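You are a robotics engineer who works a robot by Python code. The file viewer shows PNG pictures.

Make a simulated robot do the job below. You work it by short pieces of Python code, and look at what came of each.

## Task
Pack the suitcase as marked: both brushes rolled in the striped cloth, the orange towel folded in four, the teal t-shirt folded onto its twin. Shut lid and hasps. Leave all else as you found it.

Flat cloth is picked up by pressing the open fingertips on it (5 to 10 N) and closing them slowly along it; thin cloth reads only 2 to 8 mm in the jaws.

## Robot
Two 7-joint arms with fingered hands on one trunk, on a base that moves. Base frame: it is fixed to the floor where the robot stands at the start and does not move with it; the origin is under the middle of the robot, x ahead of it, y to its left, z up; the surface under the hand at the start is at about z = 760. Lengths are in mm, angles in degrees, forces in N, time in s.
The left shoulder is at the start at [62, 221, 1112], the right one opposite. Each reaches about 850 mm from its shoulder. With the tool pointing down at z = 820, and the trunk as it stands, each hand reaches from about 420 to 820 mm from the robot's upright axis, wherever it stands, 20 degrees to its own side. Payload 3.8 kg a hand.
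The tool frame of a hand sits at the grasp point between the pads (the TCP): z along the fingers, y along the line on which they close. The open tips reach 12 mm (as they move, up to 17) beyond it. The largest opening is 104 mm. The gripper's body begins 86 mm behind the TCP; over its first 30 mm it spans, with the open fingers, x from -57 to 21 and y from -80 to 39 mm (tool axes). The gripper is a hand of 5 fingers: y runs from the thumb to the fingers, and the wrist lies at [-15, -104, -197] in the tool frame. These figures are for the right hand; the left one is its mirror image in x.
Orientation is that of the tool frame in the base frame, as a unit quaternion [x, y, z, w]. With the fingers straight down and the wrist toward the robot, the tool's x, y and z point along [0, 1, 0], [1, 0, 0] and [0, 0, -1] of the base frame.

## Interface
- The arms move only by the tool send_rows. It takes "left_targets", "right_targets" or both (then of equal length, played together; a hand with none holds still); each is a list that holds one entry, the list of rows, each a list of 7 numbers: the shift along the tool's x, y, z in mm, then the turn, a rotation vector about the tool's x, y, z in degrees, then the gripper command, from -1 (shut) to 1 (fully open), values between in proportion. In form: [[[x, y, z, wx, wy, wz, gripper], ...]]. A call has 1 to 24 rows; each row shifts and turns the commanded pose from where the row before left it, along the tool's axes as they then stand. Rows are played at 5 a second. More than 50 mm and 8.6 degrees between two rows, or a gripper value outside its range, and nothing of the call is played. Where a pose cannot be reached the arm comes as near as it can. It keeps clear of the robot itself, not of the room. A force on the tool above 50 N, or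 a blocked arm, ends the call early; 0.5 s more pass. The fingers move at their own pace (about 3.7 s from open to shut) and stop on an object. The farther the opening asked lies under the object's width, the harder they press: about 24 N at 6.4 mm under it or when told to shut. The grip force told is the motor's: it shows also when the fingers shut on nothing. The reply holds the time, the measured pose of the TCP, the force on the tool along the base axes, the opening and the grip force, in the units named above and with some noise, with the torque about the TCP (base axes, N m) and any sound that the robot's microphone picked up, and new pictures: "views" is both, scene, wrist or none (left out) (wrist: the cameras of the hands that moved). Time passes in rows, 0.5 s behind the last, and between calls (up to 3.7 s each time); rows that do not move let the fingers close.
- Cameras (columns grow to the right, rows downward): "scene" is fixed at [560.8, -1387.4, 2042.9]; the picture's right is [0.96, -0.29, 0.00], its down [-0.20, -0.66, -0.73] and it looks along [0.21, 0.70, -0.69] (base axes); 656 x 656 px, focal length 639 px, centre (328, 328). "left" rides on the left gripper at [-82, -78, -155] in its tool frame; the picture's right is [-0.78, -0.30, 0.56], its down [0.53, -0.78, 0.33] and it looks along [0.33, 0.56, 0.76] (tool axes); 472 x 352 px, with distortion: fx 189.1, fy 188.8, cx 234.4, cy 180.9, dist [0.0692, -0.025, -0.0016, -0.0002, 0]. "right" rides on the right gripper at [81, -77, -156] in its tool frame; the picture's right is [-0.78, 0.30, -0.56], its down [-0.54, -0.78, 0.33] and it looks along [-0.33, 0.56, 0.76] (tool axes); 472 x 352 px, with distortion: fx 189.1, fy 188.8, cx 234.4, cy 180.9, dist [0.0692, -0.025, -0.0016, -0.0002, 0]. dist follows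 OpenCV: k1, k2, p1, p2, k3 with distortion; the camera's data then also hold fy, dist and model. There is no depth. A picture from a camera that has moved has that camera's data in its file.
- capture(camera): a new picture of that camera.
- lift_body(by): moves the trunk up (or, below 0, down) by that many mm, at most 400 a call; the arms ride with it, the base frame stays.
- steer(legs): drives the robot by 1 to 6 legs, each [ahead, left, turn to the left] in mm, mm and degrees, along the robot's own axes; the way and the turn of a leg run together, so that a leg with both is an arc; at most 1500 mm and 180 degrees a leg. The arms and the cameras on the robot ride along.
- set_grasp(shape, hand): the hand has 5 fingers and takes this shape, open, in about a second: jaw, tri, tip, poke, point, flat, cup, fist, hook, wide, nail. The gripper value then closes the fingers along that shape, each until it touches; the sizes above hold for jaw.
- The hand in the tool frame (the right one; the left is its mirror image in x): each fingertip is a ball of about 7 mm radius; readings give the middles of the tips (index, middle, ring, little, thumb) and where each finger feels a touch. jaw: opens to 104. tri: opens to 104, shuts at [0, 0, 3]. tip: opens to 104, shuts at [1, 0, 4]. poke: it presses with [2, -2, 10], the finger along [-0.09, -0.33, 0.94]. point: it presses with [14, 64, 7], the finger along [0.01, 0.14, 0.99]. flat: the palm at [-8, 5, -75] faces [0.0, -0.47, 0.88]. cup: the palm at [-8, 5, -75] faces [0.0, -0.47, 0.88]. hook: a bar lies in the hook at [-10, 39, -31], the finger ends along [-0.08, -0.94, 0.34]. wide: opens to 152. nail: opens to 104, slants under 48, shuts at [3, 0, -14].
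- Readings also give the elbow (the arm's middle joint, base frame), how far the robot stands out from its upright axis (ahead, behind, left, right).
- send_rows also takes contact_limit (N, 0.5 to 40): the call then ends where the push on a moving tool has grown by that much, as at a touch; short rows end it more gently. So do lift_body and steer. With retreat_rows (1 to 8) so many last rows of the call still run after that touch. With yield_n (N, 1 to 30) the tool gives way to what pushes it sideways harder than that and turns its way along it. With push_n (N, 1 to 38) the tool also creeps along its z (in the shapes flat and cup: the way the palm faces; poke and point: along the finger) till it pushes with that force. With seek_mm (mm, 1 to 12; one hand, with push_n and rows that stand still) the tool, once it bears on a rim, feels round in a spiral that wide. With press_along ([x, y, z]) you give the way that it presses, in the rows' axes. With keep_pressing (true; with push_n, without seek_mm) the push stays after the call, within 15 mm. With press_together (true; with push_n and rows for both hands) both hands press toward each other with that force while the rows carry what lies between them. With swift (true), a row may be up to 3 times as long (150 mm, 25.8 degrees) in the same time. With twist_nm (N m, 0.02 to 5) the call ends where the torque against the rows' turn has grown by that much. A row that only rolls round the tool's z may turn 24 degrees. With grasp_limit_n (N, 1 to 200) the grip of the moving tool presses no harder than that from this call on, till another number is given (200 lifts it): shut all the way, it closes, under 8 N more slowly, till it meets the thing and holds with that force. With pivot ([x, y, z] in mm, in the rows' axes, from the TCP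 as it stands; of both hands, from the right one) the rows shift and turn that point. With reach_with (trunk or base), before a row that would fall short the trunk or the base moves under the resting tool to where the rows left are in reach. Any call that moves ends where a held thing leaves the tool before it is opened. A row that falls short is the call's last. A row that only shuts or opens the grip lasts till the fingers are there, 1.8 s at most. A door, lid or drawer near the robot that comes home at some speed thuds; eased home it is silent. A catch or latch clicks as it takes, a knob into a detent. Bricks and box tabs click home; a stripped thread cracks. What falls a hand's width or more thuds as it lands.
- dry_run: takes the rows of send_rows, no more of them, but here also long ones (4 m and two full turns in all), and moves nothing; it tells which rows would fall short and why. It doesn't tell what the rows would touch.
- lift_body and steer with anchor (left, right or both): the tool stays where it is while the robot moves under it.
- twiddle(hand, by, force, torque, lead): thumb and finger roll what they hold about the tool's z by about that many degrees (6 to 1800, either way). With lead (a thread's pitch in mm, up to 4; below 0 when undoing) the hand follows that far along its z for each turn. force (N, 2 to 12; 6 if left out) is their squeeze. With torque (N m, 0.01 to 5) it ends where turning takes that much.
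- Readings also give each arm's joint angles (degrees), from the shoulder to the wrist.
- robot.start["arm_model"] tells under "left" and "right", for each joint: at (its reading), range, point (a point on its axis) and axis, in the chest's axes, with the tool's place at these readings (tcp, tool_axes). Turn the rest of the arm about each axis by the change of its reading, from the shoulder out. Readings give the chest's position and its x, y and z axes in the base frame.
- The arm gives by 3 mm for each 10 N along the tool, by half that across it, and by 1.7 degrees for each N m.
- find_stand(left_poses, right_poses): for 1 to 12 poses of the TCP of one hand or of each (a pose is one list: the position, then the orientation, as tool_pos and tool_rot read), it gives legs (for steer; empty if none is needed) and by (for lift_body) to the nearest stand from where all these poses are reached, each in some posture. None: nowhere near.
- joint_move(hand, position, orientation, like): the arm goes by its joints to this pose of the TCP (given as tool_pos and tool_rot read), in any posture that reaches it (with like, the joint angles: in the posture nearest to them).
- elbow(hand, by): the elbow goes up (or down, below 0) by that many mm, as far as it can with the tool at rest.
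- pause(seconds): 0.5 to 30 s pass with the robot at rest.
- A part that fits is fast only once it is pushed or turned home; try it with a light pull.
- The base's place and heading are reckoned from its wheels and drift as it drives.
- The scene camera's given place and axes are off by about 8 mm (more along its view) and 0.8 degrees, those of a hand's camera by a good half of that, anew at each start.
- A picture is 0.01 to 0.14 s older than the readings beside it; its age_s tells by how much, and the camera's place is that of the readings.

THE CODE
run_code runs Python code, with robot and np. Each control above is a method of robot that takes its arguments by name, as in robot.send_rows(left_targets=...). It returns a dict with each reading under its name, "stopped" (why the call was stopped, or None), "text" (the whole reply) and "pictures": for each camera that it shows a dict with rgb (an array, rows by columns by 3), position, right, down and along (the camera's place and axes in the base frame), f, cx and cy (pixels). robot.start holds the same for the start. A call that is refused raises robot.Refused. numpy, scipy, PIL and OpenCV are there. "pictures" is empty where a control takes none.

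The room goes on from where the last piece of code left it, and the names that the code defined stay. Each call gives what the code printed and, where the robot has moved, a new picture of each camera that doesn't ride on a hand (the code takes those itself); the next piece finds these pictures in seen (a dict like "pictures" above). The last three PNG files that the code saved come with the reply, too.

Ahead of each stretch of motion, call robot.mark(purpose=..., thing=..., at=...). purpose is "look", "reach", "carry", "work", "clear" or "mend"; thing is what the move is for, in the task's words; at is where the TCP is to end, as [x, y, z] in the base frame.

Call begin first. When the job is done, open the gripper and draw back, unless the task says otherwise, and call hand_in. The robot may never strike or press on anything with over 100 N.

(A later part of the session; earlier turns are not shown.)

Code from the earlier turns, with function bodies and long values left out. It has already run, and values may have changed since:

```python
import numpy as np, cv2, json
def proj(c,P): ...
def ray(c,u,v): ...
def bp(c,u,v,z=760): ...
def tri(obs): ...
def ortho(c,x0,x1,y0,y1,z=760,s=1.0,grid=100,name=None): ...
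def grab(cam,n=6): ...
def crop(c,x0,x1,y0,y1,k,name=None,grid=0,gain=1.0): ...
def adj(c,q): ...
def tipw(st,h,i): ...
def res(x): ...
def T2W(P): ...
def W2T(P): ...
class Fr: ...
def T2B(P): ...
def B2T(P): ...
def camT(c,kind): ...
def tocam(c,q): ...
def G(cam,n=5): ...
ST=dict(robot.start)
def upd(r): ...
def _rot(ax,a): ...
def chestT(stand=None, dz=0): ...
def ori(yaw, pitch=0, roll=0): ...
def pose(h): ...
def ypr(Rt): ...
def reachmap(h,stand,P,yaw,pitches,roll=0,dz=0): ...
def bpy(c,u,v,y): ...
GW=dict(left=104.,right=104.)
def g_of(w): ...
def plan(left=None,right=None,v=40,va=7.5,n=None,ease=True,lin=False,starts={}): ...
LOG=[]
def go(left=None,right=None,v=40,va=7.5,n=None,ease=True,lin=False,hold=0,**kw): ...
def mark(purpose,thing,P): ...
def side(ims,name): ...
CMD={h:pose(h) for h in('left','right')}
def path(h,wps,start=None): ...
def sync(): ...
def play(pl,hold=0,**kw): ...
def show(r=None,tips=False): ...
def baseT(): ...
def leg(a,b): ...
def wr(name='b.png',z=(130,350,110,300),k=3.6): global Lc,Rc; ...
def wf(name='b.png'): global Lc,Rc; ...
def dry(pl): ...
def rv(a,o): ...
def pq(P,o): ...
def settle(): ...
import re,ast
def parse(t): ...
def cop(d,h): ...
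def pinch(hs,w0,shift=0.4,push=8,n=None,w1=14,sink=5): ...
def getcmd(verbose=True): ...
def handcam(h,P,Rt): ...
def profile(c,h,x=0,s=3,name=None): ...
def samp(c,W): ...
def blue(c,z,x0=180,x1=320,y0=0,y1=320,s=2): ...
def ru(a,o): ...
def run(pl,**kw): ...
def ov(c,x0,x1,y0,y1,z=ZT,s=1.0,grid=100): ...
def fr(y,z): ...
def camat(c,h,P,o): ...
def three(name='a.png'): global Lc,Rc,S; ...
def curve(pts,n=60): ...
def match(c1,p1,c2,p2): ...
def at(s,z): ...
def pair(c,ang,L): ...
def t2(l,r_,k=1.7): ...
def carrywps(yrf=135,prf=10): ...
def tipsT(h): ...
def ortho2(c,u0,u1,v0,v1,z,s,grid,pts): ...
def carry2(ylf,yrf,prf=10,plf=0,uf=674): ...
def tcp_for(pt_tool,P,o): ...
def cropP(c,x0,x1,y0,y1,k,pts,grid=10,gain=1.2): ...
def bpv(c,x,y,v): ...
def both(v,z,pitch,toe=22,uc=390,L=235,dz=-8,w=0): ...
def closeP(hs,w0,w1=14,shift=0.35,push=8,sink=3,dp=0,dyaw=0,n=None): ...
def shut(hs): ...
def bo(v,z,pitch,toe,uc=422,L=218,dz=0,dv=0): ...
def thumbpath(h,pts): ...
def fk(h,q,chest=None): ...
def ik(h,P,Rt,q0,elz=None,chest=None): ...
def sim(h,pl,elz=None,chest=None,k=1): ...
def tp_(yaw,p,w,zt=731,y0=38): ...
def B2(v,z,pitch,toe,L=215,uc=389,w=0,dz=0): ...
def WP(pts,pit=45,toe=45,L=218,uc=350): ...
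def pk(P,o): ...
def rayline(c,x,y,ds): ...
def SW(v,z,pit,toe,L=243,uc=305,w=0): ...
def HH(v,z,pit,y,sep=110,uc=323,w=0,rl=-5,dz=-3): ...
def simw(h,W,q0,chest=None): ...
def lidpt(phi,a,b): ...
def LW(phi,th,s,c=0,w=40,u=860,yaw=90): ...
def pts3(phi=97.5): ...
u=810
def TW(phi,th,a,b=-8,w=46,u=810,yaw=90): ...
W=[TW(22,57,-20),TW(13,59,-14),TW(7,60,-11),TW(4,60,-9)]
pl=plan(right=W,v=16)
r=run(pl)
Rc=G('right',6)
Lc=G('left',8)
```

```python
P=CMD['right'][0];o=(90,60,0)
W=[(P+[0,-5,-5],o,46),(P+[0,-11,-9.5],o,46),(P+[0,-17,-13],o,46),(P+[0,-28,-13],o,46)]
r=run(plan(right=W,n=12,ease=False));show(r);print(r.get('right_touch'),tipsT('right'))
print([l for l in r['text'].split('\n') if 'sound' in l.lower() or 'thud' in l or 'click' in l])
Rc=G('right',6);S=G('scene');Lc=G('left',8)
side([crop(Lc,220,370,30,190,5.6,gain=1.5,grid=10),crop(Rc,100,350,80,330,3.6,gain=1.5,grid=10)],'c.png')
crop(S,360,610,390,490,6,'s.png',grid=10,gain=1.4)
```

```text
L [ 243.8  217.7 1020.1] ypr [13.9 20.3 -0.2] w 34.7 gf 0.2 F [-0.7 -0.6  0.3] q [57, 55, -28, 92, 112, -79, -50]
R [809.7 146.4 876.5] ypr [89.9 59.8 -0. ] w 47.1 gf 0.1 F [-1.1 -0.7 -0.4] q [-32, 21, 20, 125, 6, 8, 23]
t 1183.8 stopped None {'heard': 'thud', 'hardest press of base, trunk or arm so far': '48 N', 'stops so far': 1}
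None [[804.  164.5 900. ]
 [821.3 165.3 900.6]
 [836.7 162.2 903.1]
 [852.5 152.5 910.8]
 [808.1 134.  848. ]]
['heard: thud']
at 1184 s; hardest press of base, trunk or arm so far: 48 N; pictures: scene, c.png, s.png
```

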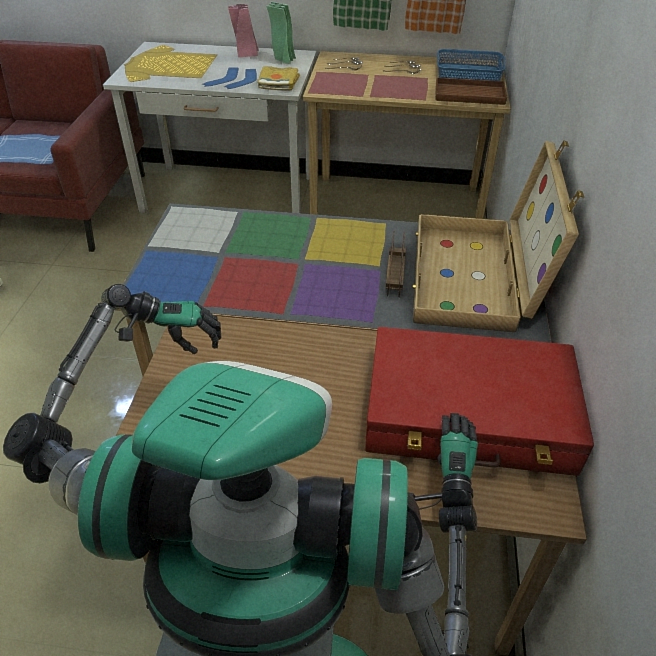

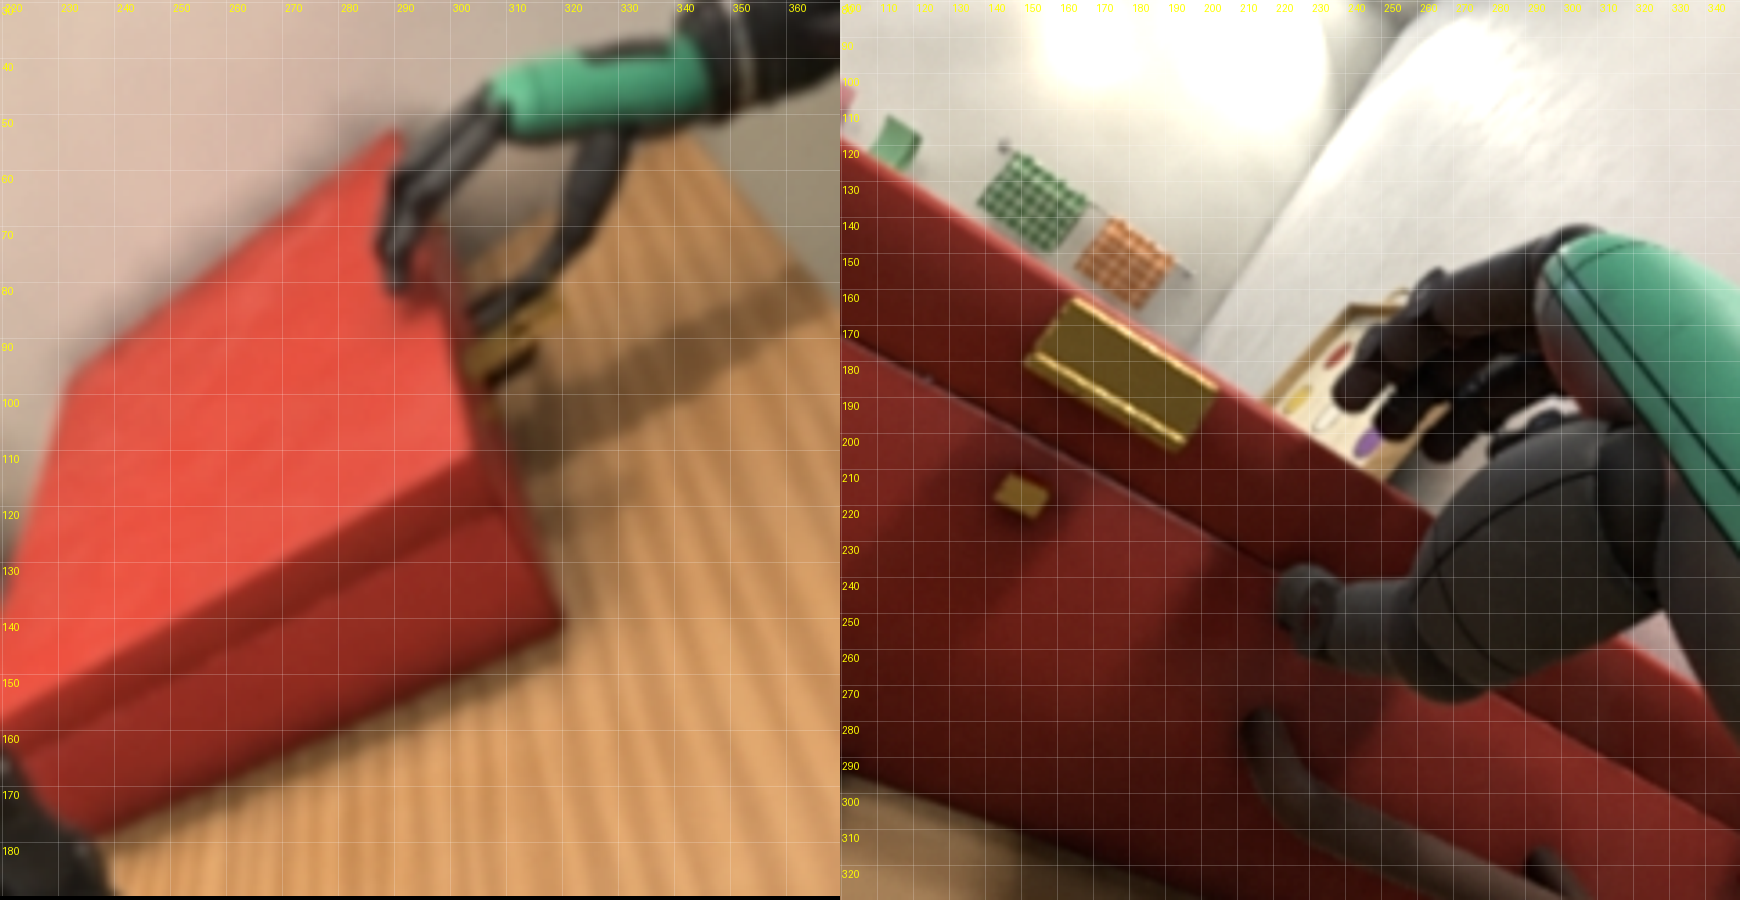

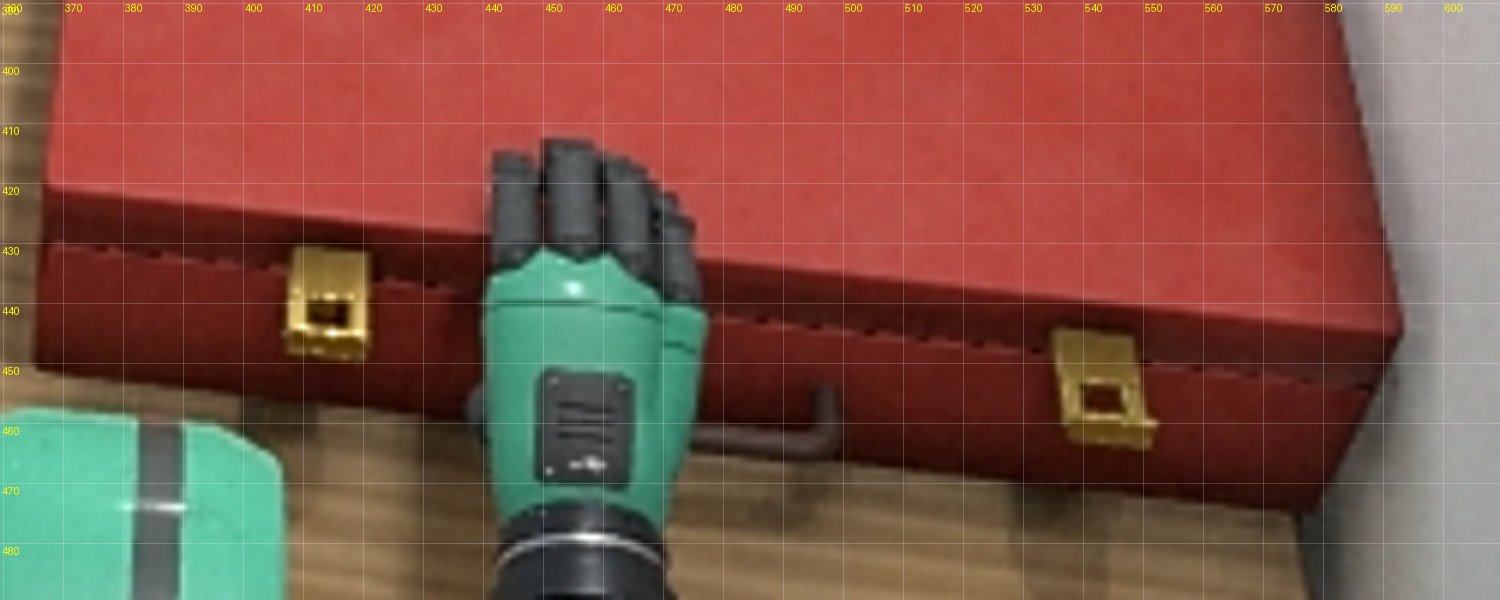

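```python
Rc=G('right',10);S=G('scene',10);Lc=G('left',10)
print(Rc['position'],[np.round(proj(Rc,p),1) for p in tipsT('right')])
side([crop(Rc,130,270,150,260,7,gain=1.8,grid=10),crop(S,400,430,422,455,22,gain=1.6,grid=10)],'c.png')
side([crop(Lc,285,330,70,115,18,gain=1.8,grid=10),crop(S,528,558,438,471,24,gain=1.6,grid=10)],'s.png')
for off in ((3,2),(5,3)):
    A=lambda x,y:(Rc,x-off[0],y-off[1])
    for v in (95,100,105,110):
        a=bpv(Rc,164.5-off[0],162-off[1],v);b=bpv(Rc,205-off[0],187-off[1],v);c=bpv(Rc,152-off[0],180-off[1],v);d=bpv(Rc,195-off[0],205-off[1],v);print(off,v,a,b,c,d)
    print('staple',bpv(Rc,150-off[0],217-off[1],143),'seam',bpv(Rc,150-off[0],198-off[1],152),'top',bpv(Rc,150-off[0],148-off[1],154))
```

```text
[729.3 -25.6 885.3] [array([236. , 186.2]), array([248. , 193.6]), array([260.6, 199.2]), array([278.7, 202.1]), array([220.6, 241.4])]
(3, 2) 95 [728.2  95.  883. ] [756.4  95.  883. ] [728.2  95.  870.4] [757.4  95.  870. ]
(3, 2) 100 [728.1 100.  882.9] [757.5 100.  883. ] [728.1 100.  869.8] [758.5 100.  869.4]
(3, 2) 105 [728.1 105.  882.8] [758.6 105.  882.9] [728.1 105.  869.2] [759.7 105.  868.8]
(3, 2) 110 [728.  110.  882.7] [759.8 110.  882.8] [728.  110.  868.6] [760.8 110.  868.1]
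staple [742.6 143.  837.7] seam [734.5 152.  849.3] top [712.2 154.  885.5]
(5, 3) 95 [727.   95.  882.9] [755.   95.  882.9] [727.   95.  870.4] [755.9  95.  870. ]
(5, 3) 100 [726.9 100.  882.8] [756.  100.  882.8] [726.9 100.  869.7] [757.  100.  869.3]
(5, 3) 105 [726.8 105.  882.7] [757.1 105.  882.7] [726.8 105.  869.1] [758.1 105.  868.7]
(5, 3) 110 [726.7 110.  882.6] [758.1 110.  882.6] [726.7 110.  868.5] [759.2 110.  868. ]
staple [740.9 143.  837.7] seam [732.7 152.  849.3] top [710.6 154.  885.3]
at 1184 s; hardest press of base, trunk or arm so far: 48 N; pictures: c.png, s.png
```

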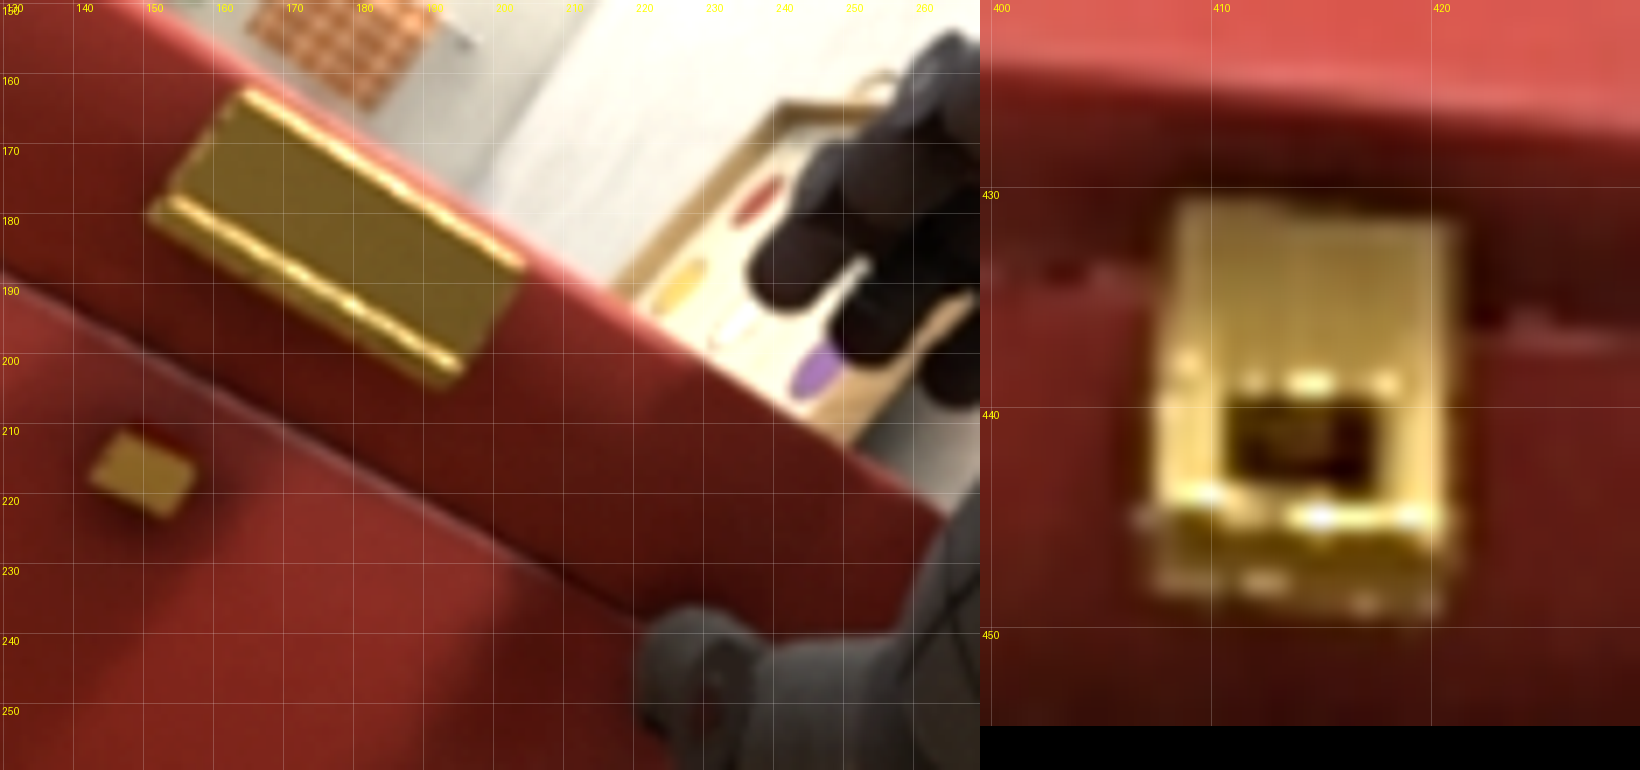

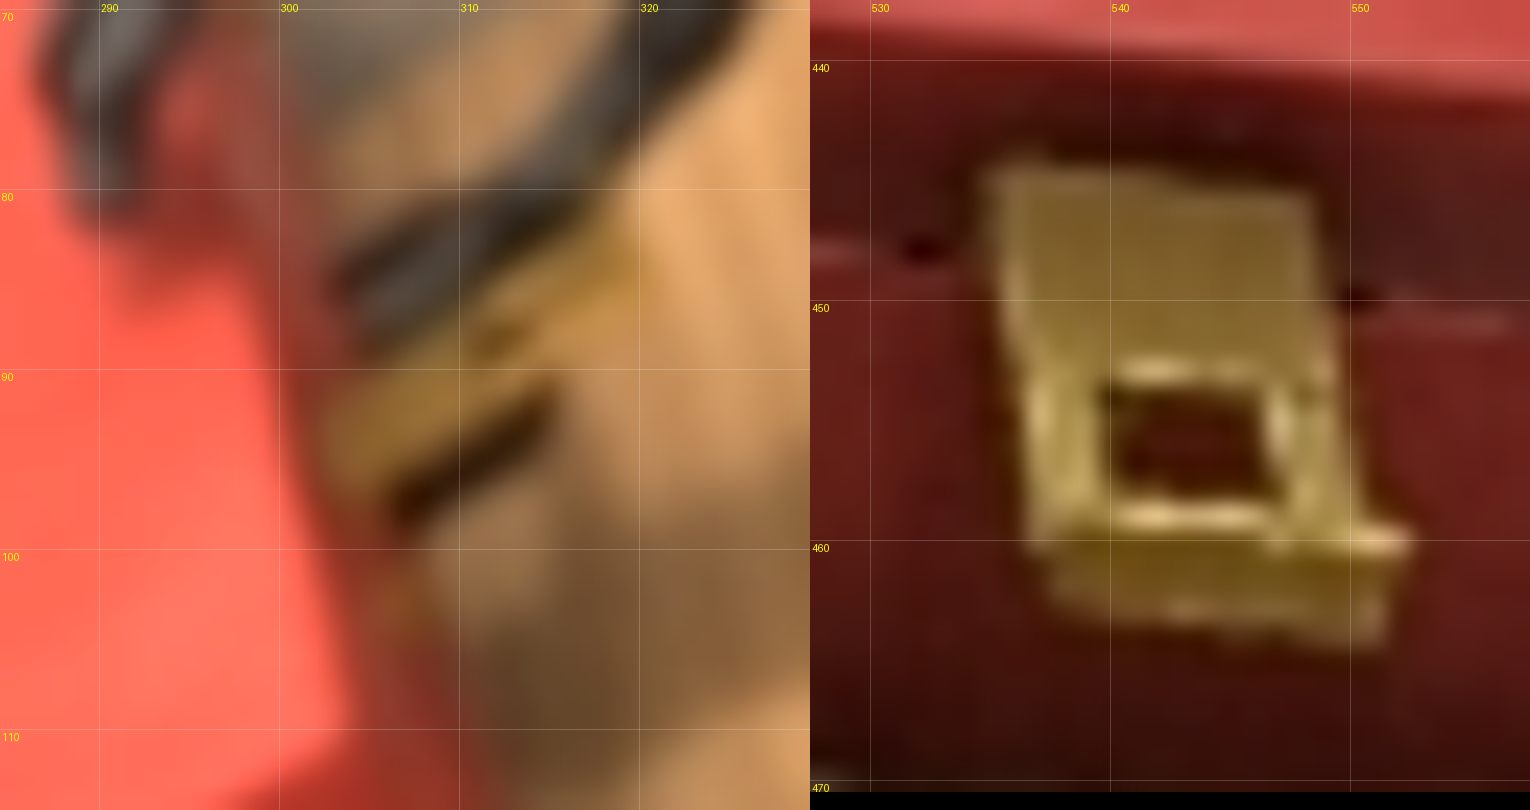

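```python
def HB(u,al,r=19,off=8.5,o=(90,55,0),hv=148.,hz=869.):
    a=np.radians(al);q=np.array([hv,hz])+r*np.array([-np.cos(a),-np.sin(a)])+off*np.array([-np.sin(a),np.cos(a)])
    return (tcp_for((2.6,0.3,3.4),(u,q[0],q[1]),o),o,GW['right'])
mark('reach','left hasp',HB(741.5,0)[0])
W=[((800,132,908),(90,58,0),46),((765,122,925),(90,55,0),46)]
test=W+[HB(741.5,0,off=20),HB(741.5,45),HB(741.5,90),((760,95,880),(90,55,0),46),((880,100,930),(85,55,0),46),HB(1023,0,off=30,o=(80,55,0)),HB(1023,90,o=(80,55,0)),((1000,60,900),(80,55,0),46)]
pl=plan(right=test);print(dry(pl));sim('right',pl,k=2)
r=run(plan(right=W,n=4))
r=upd(robot.set_grasp(shape='poke',hand='right'));show(r,tips=True);print(ST['right_shape'])
Rc=G('right',6);crop(Rc,0,472,0,352,2.5,'c.png',gain=1.4)
```

```text
every row is in reach
0 [-34, 21, 22, 129, 7, 5, 24] 0.0 [ 795. -412.  925.]
2 [-36, 16, 17, 141, 3, -7, 21] 0.0 [ 769. -427.  924.]
4 [-33, 13, 12, 130, 0, 2, 17] 0.0 [ 748. -416.  908.]
6 [-44, 15, 22, 139, 4, 2, 22] 0.0 [ 766. -454.  947.]
8 [-46, 23, 36, 137, 12, 1, 30] 0.0 [ 810. -449.  969.]
10 [-47, 32, 43, 125, 16, 6, 35] 0.0 [ 849. -434.  987.]
12 [-44, 40, 44, 109, 18, 12, 38] 0.0 [ 882. -403.  994.]
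14 [-34, 39, 34, 99, 16, 16, 34] 0.0 [ 875. -377.  963.]
16 [-46, 33, 42, 110, 16, 16, 36] 0.0 [ 855. -427.  986.]
17 [-53, 30, 47, 117, 17, 16, 38] 0.0 [ 844. -452. 1006.]
L [ 243.8  217.7 1020.1] ypr [13.9 20.3 -0.2] w 34.7 gf 0.1 F [-0.7 -0.6  0.3] q [57, 55, -28, 92, 112, -79, -50]
   tips [[-5.8, 25.4, 3.2], [10.5, 24.7, 4.2], [28.2, 25.2, -0.3], [42.5, 26.7, -11.5], [1.2, -25.9, 2.5]]
R [765.3 121.4 925.4] ypr [90.1 55.1 -0.2] w 0.0 gf 0.1 F [-0.9 -1.1 -0.4] q [-38, 19, 21, 142, 5, -7, 22]
   tips [[0.1, 11.5, 5.2], [-9.5, -3.3, -42.0], [-24.3, -7.5, -48.8], [-38.1, -8.2, -56.1], [36.7, 39.9, -31.1]]
t 1186.7 stopped None {'hardest press of base, trunk or arm so far': '48 N', 'stops so far': 1}
poke
at 1187 s; hardest press of base, trunk or arm so far: 48 N; pictures: scene, c.png
```

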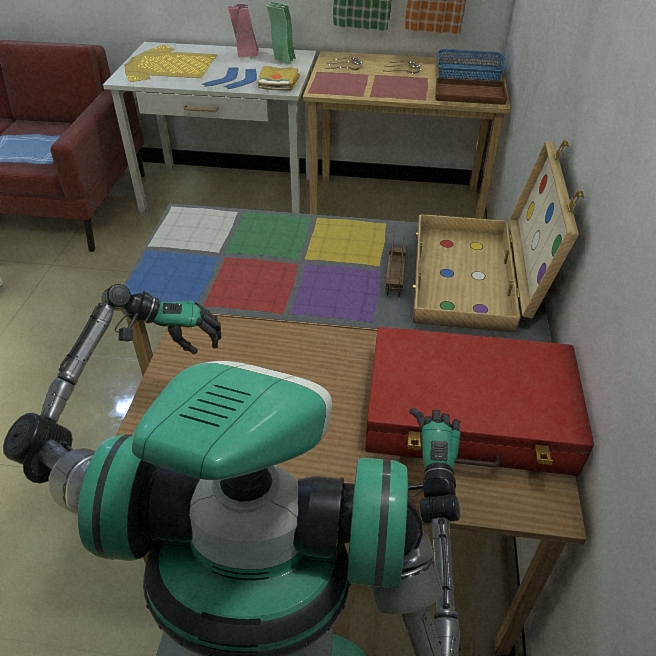

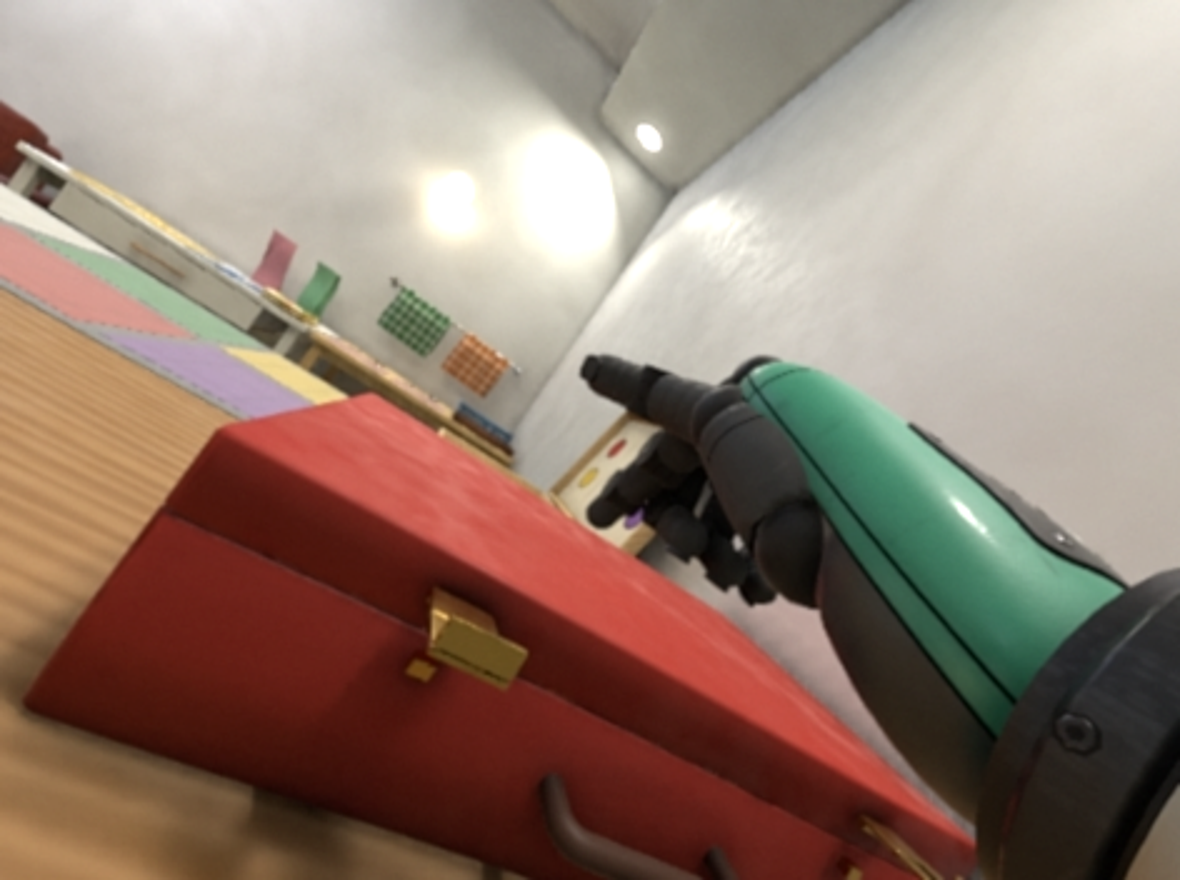

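```python
RcA=Rc
r=robot.capture(camera='right');print({k:v for k,v in r.items() if 'right' in k and k!='pictures'})
for g in (-1,0,1):
    t=robot.dry_run(right_targets=[[[0,0,0,0,0,0,g]]])['text'];l=[x for x in t.split('\n') if 'fingertips' in x][0]
    a=np.array(ast.literal_eval(l.split('): ')[1]));P,Rt=CMD['right'];print(g,np.round(Rt.inv().apply(np.array([B2T(x) for x in a])-P),1).tolist())
Rc=G('right',8);side([crop(Rc,150,330,130,310,5,gain=1.6,grid=10),crop(Rc,320,410,300,352,9,gain=1.6,grid=10)],'c.png')
```

```text
{}
-1 [[-0.2, 12.6, 5.7], [-9.2, -3.9, -42.2], [-24.6, -6.4, -49.3], [-38.1, -8.6, -57.6], [37.0, 40.1, -31.6]]
0 [[-0.2, 12.6, 5.7], [-9.2, -3.9, -42.2], [-24.6, -6.4, -49.3], [-38.1, -8.6, -57.6], [37.0, 40.1, -31.6]]
1 [[-0.2, 12.6, 5.7], [-9.2, -3.9, -42.2], [-24.6, -6.4, -49.3], [-38.1, -8.6, -57.6], [37.0, 40.1, -31.6]]
at 1187 s; hardest press of base, trunk or arm so far: 48 N; pictures: scene, c.png
```

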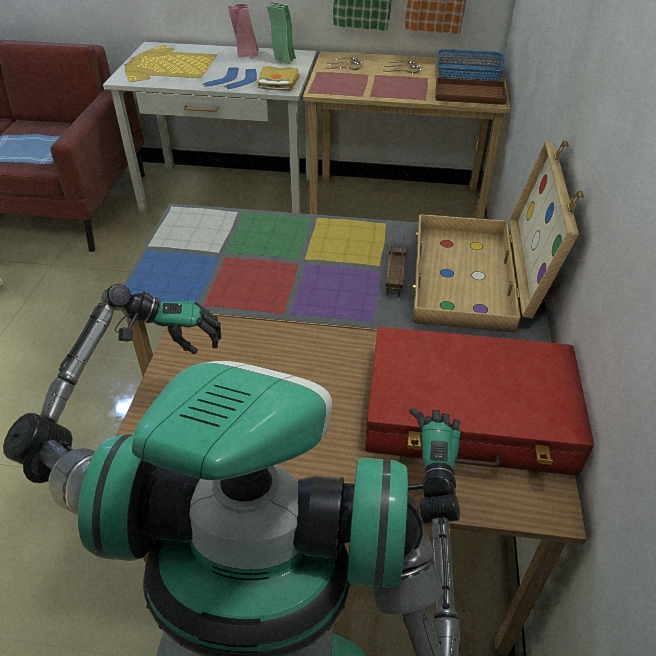

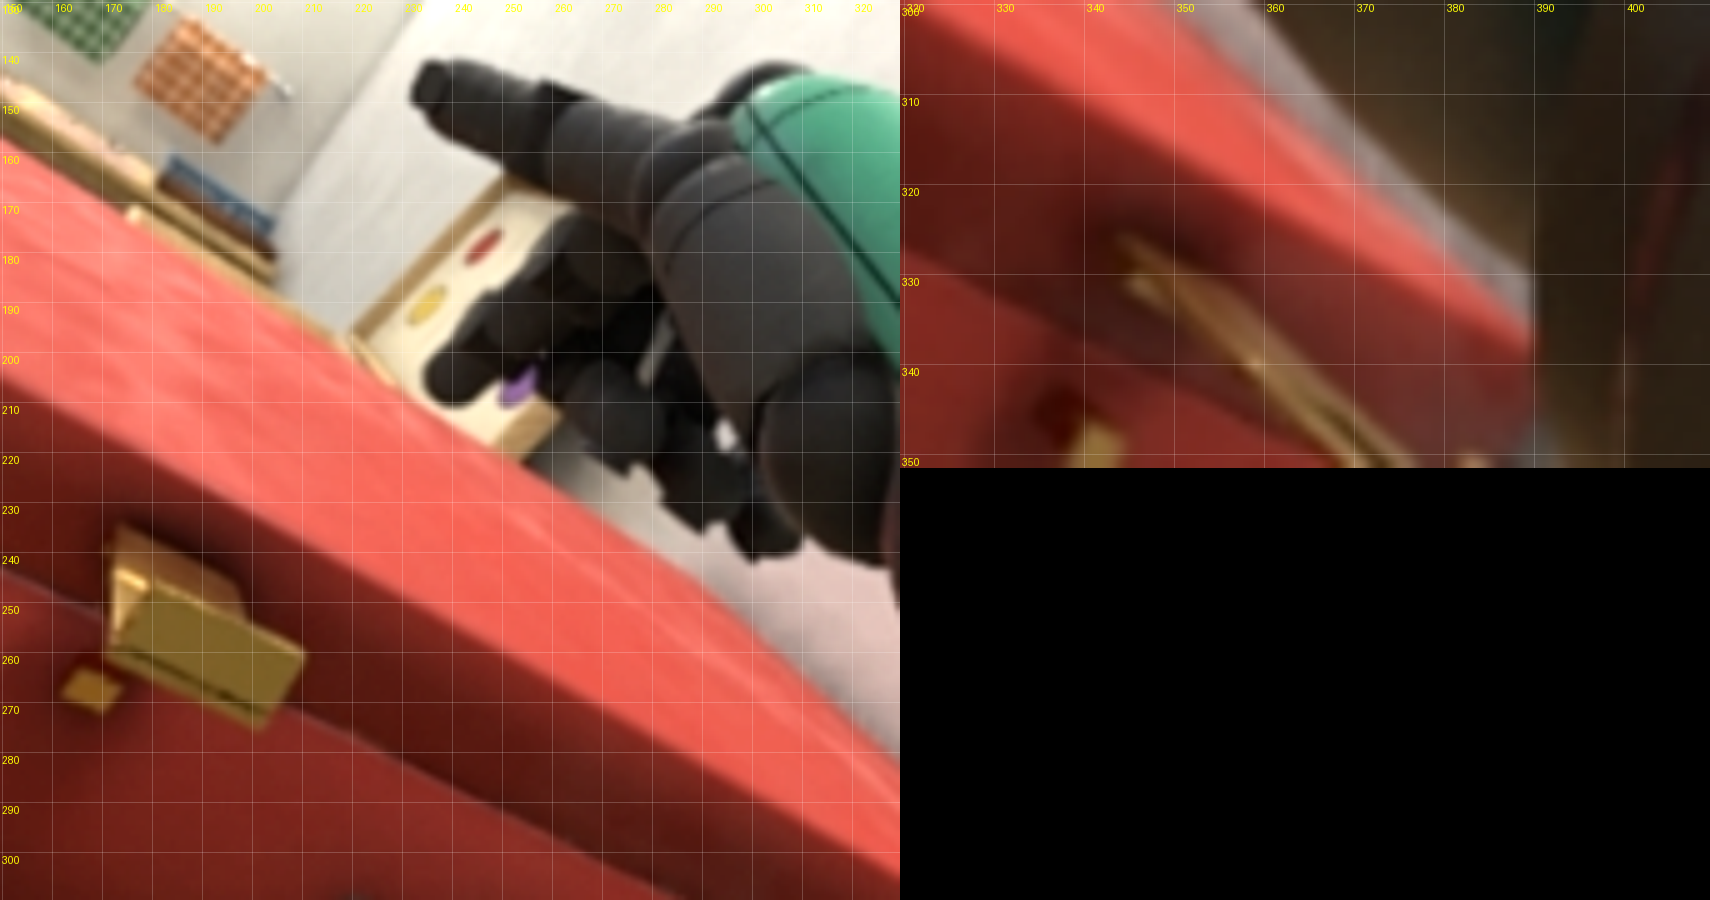

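```python
import re
k=0
for t in LOG:
    if 'shape: poke' in t:
        k+=1
        if k<8 or k%4==0: print([l for l in t.split('\n') if l.startswith('clock') or ('fingertips' in l) or 'shape' in l or 'width' in l])
print(k)
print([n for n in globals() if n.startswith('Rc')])
cA=dict(RcA)
print('lip TL',bpv(Rc,179.5-4,244.5-2,100),'lip TR',bpv(Rc,211-4,259.5-2,100),'hinge L',bp(Rc,173-4,234-2,871),'hinge R',bp(Rc,197-4,246.5-2,871),'staple',bpv(Rc,167.5-4,268-2,143))
print('right hasp hinge L',bpv(Rc,344-4,326-2,149),'staple R',bpv(Rc,341-4,349-2,143))
print([np.round(proj(Rc,p),1) for p in tipsT('right')])
```

```text
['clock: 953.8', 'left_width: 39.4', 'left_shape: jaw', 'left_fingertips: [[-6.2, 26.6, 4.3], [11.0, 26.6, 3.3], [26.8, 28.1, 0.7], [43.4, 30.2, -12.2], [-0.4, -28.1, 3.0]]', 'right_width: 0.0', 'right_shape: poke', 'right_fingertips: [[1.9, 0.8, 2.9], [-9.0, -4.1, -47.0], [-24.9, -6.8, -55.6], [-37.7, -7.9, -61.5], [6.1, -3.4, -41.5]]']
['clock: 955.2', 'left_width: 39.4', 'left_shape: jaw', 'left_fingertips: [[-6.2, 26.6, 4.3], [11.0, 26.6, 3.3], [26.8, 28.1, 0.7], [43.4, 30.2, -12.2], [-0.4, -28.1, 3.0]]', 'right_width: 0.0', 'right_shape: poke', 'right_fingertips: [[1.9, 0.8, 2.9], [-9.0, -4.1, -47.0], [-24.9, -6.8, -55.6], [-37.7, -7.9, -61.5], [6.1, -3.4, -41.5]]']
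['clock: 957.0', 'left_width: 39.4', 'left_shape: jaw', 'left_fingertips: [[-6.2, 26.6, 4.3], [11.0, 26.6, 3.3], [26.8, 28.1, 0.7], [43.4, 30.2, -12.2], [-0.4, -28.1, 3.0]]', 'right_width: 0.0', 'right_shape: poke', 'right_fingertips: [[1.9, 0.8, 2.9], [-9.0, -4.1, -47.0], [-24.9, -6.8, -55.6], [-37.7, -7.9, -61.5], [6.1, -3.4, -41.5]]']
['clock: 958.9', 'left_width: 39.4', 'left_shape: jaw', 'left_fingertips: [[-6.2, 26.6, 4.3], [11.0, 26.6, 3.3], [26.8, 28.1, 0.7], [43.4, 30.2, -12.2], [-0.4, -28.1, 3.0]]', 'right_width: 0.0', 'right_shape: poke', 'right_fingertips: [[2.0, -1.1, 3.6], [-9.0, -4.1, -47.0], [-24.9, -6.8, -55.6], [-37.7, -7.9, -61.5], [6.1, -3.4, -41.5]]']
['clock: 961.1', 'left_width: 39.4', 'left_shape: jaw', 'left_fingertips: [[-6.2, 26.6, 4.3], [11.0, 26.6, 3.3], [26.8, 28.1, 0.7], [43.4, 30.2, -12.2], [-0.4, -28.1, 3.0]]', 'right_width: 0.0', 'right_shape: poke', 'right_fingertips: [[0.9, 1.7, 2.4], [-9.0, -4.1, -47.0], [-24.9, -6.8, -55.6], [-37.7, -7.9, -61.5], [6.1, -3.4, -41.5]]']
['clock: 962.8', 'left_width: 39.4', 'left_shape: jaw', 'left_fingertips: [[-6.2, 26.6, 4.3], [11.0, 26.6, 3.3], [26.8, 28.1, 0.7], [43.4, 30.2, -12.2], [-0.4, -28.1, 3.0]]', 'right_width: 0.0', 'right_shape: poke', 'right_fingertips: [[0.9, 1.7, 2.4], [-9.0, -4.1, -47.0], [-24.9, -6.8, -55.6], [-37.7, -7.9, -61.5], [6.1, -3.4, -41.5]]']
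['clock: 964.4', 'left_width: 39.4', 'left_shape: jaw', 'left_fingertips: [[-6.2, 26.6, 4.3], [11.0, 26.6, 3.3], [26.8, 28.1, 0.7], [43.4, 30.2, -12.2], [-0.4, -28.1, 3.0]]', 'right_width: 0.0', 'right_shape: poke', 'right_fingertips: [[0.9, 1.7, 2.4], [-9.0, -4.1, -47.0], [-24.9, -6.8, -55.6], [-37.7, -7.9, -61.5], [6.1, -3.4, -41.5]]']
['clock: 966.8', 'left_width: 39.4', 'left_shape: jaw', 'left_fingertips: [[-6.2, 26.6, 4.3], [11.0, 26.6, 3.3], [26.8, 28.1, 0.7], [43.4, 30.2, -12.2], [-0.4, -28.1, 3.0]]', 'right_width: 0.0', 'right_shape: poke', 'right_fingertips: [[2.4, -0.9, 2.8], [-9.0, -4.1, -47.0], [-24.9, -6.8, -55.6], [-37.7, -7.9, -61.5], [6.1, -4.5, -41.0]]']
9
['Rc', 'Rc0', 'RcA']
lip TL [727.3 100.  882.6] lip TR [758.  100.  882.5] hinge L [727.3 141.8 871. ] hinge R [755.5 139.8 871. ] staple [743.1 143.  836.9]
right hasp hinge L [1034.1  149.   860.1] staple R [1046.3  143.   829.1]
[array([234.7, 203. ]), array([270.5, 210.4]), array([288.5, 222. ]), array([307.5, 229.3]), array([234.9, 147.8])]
at 1187 s; hardest press of base, trunk or arm so far: 48 N; pictures: none, as the robot has not moved
```

```python
GW['right']=0.0
P,o,_=HB(742,0,off=24)
r=run(plan(right=[(P,o,0)],n=7));show(r,tips=True);print(tipsT('right')[0])
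Rc=G('right',6);Lc=G('left',6)
side([crop(Rc,170,310,150,290,6,gain=1.6,grid=10),crop(Lc,280,350,55,125,12,gain=1.6,grid=10)],'c.png')
```

```text
L [ 243.8  217.7 1020.1] ypr [13.9 20.3 -0.2] w 34.7 gf 0.2 F [-0.7 -0.6  0.4] q [57, 55, -28, 92, 112, -79, -50]
   tips [[-5.8, 25.4, 3.2], [10.5, 24.7, 4.2], [28.2, 25.2, -0.3], [42.5, 26.7, -11.5], [1.2, -25.9, 2.5]]
R [744.1 125.5 895.4] ypr [90.1 55.1 -0.2] w 0.0 gf 0.0 F [-0.7 -0.8 -0.2] q [-36, 14, 14, 138, 1, -4, 19]
   tips [[3.4, -0.5, 3.1], [-9.4, -4.5, -47.4], [-25.4, -7.3, -54.7], [-36.8, -10.3, -61.1], [5.9, -3.4, -41.1]]
t 1188.6 stopped None {'hardest press of base, trunk or arm so far': '48 N', 'stops so far': 1}
[740.7 127.8 893.2]
at 1189 s; hardest press of base, trunk or arm so far: 48 N; pictures: scene, c.png
```

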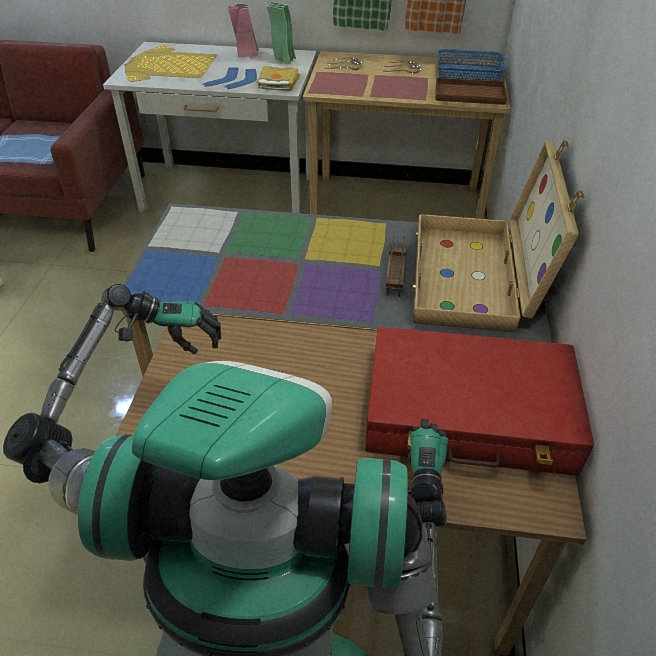

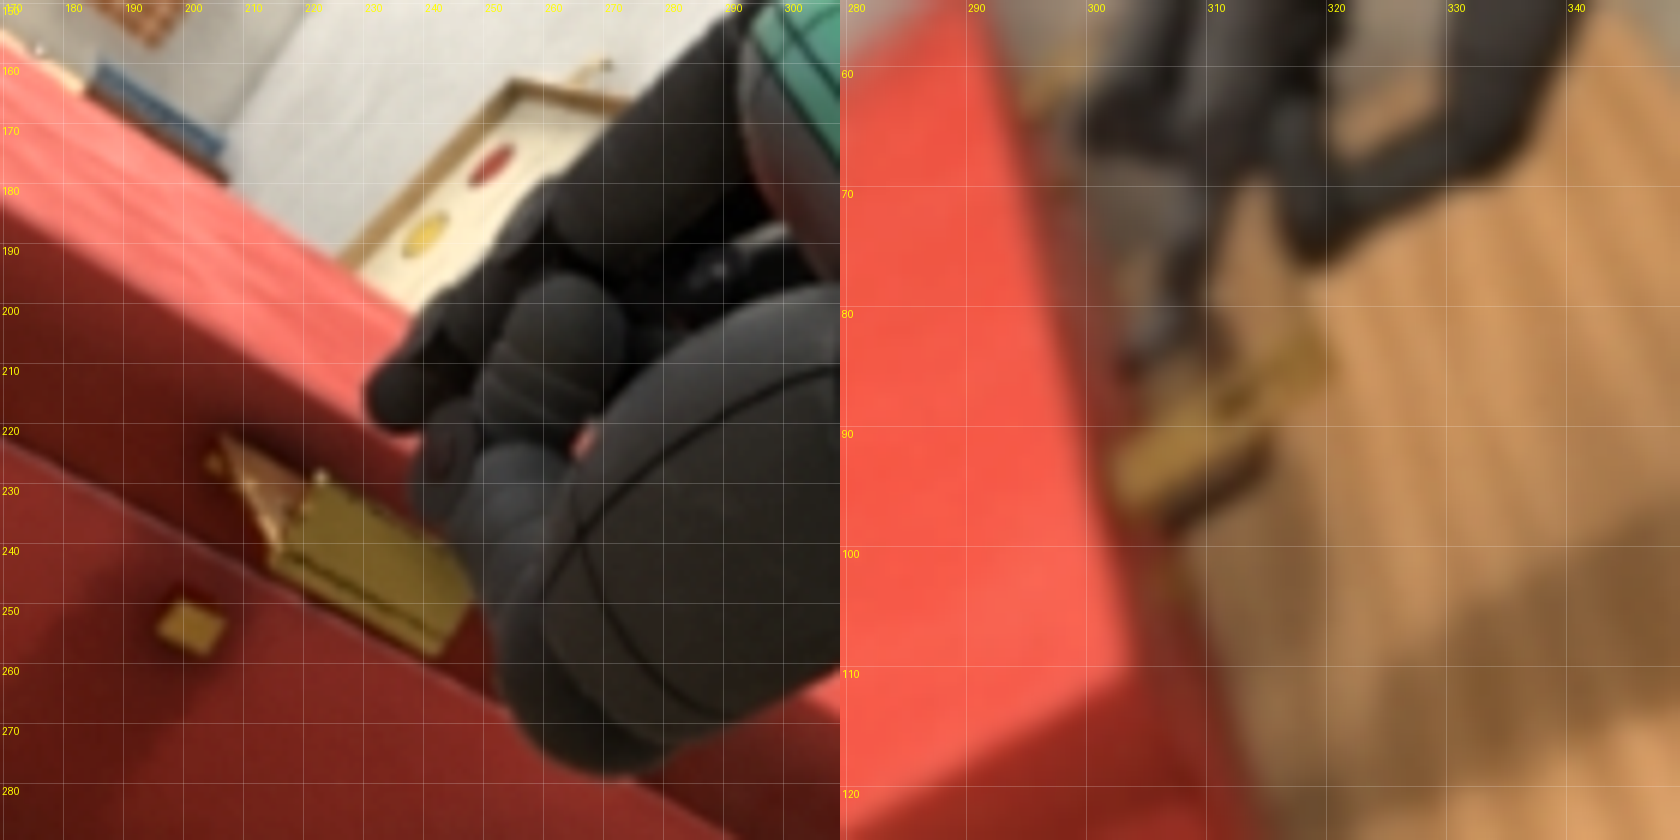

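```python
print(np.round(proj(Rc,tipsT('right')[0]),1))
for off in ((0,0),(3,1.5)):
  for nm,a,b in [('lipTL',(179.5,244.5),(223,229)),('hingeL',(173,234),(206.5,221.5)),('staple',(167.5,268),(201,254)),('plate BL',(170.5,260.5),(214,244))]:
    print(off,nm,tri([(RcA,a[0]-off[0],a[1]-off[1]),(Rc,b[0]-off[0],b[1]-off[1])]))
```

```text
[229.9 211.2]
(0, 0) lipTL (array([731.6,  99.7, 882. ]), [0.7368491568633656, 0.7368491568636457])
(0, 0) hingeL (array([734. , 149.6, 867.5]), [0.3142564573557103, 0.3142564573555522])
(0, 0) staple (array([749. , 146.4, 834.6]), [0.0032712409029890224, 0.003271240902882602])
(0, 0) plate BL (array([733.1, 100.9, 867. ]), [0.527828051317967, 0.5278280513181416])
(3, 1.5) lipTL (array([729.1, 101. , 881.5]), [0.7121087142696144, 0.7121087142695838])
(3, 1.5) hingeL (array([730.8, 151.3, 866.9]), [0.283712741097075, 0.28371274109709765])
(3, 1.5) staple (array([745.8, 148. , 833.9]), [0.033317535878636124, 0.0333175358786526])
(3, 1.5) plate BL (array([730.7, 102.1, 866.5]), [0.501974843772289, 0.5019748437726728])
at 1189 s; hardest press of base, trunk or arm so far: 48 N; pictures: none, as the robot has not moved
```

```python
mark('work','left hasp',HB(743,90,hv=149,hz=867)[0])
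H=lambda al,off=8.5,r=19:HB(743,al,r=r,off=off,hv=149,hz=867)
r=run(plan(right=[H(0),H(20),H(40),H(60),H(72)],n=10,ease=False),contact_limit=7);show(r);print(tipsT('right')[0],r.get('right_touch'))
Rc=G('right',6);Lc=G('left',6)
side([crop(Rc,170,310,150,290,6,gain=1.6,grid=10),crop(Lc,280,350,55,125,12,gain=1.6,grid=10)],'c.png')
```

```text
L [ 243.7  217.5 1020.2] ypr [13.9 20.3 -0.2] w 34.7 gf 0.1 F [-0.9 -0.6  0.4] q [57, 55, -28, 92, 112, -79, -50]
R [746.  131.7 854.7] ypr [90.3 55.  -0.2] w 0.0 gf 0.0 F [-1.3 -2.2 -0.1] q [-33, 13, 12, 130, 0, 2, 17]
t 1191.9 stopped None {'right_touch': [[5.6, 3.3, 11.7], None, None, None, None], 'hardest press of base, trunk or arm so far': '48 N', 'stops so far': 1}
[743.8 134.2 853.3] [[5.6, 3.3, 11.7], None, None, None, None]
at 1192 s; hardest press of base, trunk or arm so far: 48 N; pictures: scene, c.png
```

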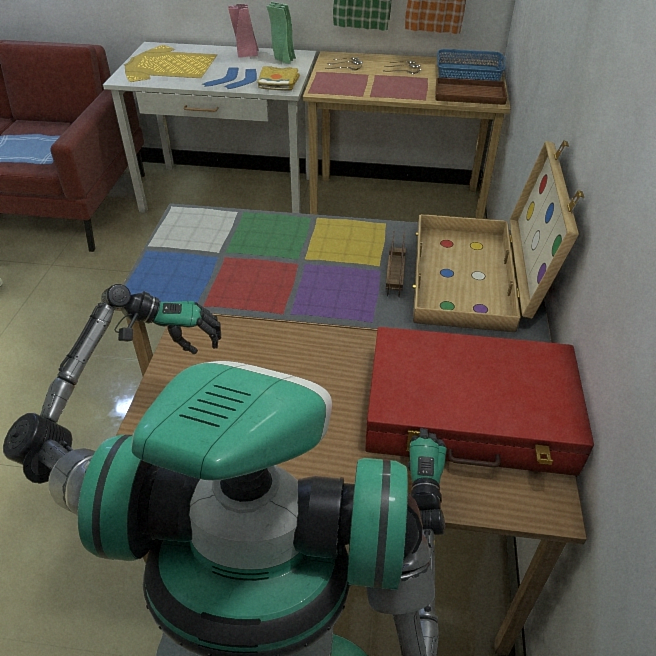

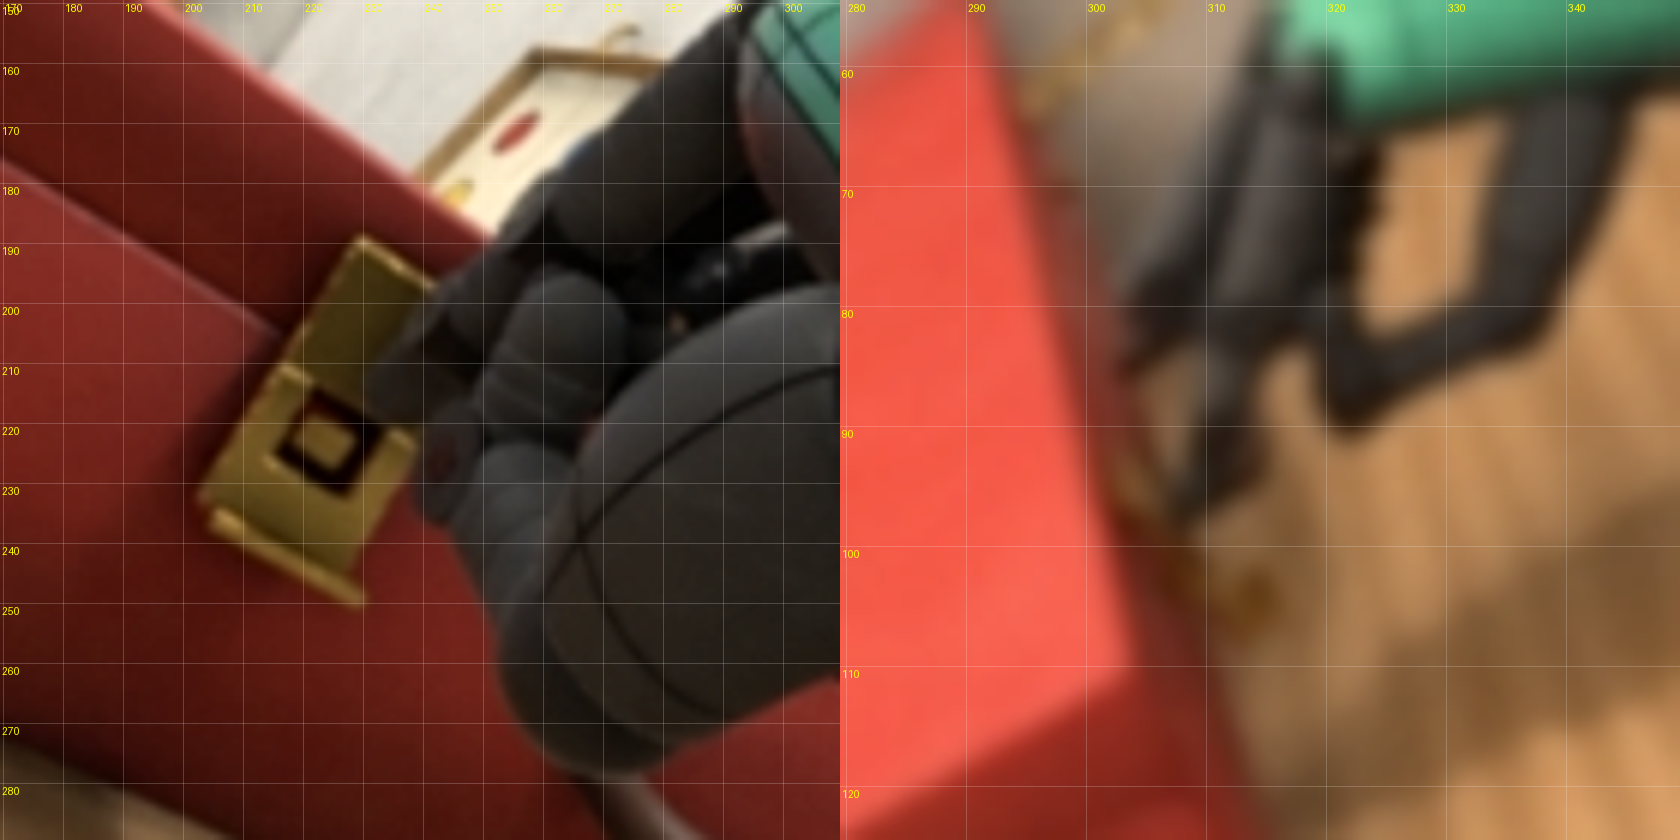

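```python
P=CMD['right'][0];o=(90,55,0)
r=run(plan(right=[(P+[0,10,-3],o,0)],n=8,ease=False),contact_limit=6);show(r);print(tipsT('right')[0],r.get('right_touch'))
Rc=G('right',6);Lc=G('left',6)
side([crop(Rc,170,310,150,290,6,gain=1.6,grid=10),crop(Lc,280,350,55,125,12,gain=1.6,grid=10)],'c.png')
```

```text
L [ 243.4  216.9 1020.6] ypr [13.9 20.3 -0.2] w 34.7 gf 0.0 F [-0.7 -0.7  0.3] q [57, 55, -28, 92, 112, -79, -50]
R [745.  135.6 852.8] ypr [90.4 54.9 -0.1] w 0.0 gf 0.1 F [-1.6 -5.2 -0.5] q [-32, 13, 12, 130, 0, 2, 17]
t 1194.0 stopped stopped in row 7 (right hand): the force on the tool changed by as much as was asked; the commanded pose now lies on the row's line, as far along as the tool got {'right_touch': [[5.2, 1.6, 10.1], None, None, None, None], 'hardest press of base, trunk or arm so far': '48 N', 'stops so far': 1}
[743.3 136.9 848.9] [[5.2, 1.6, 10.1], None, None, None, None]
at 1194 s; hardest press of base, trunk or arm so far: 48 N; pictures: scene, c.png
```

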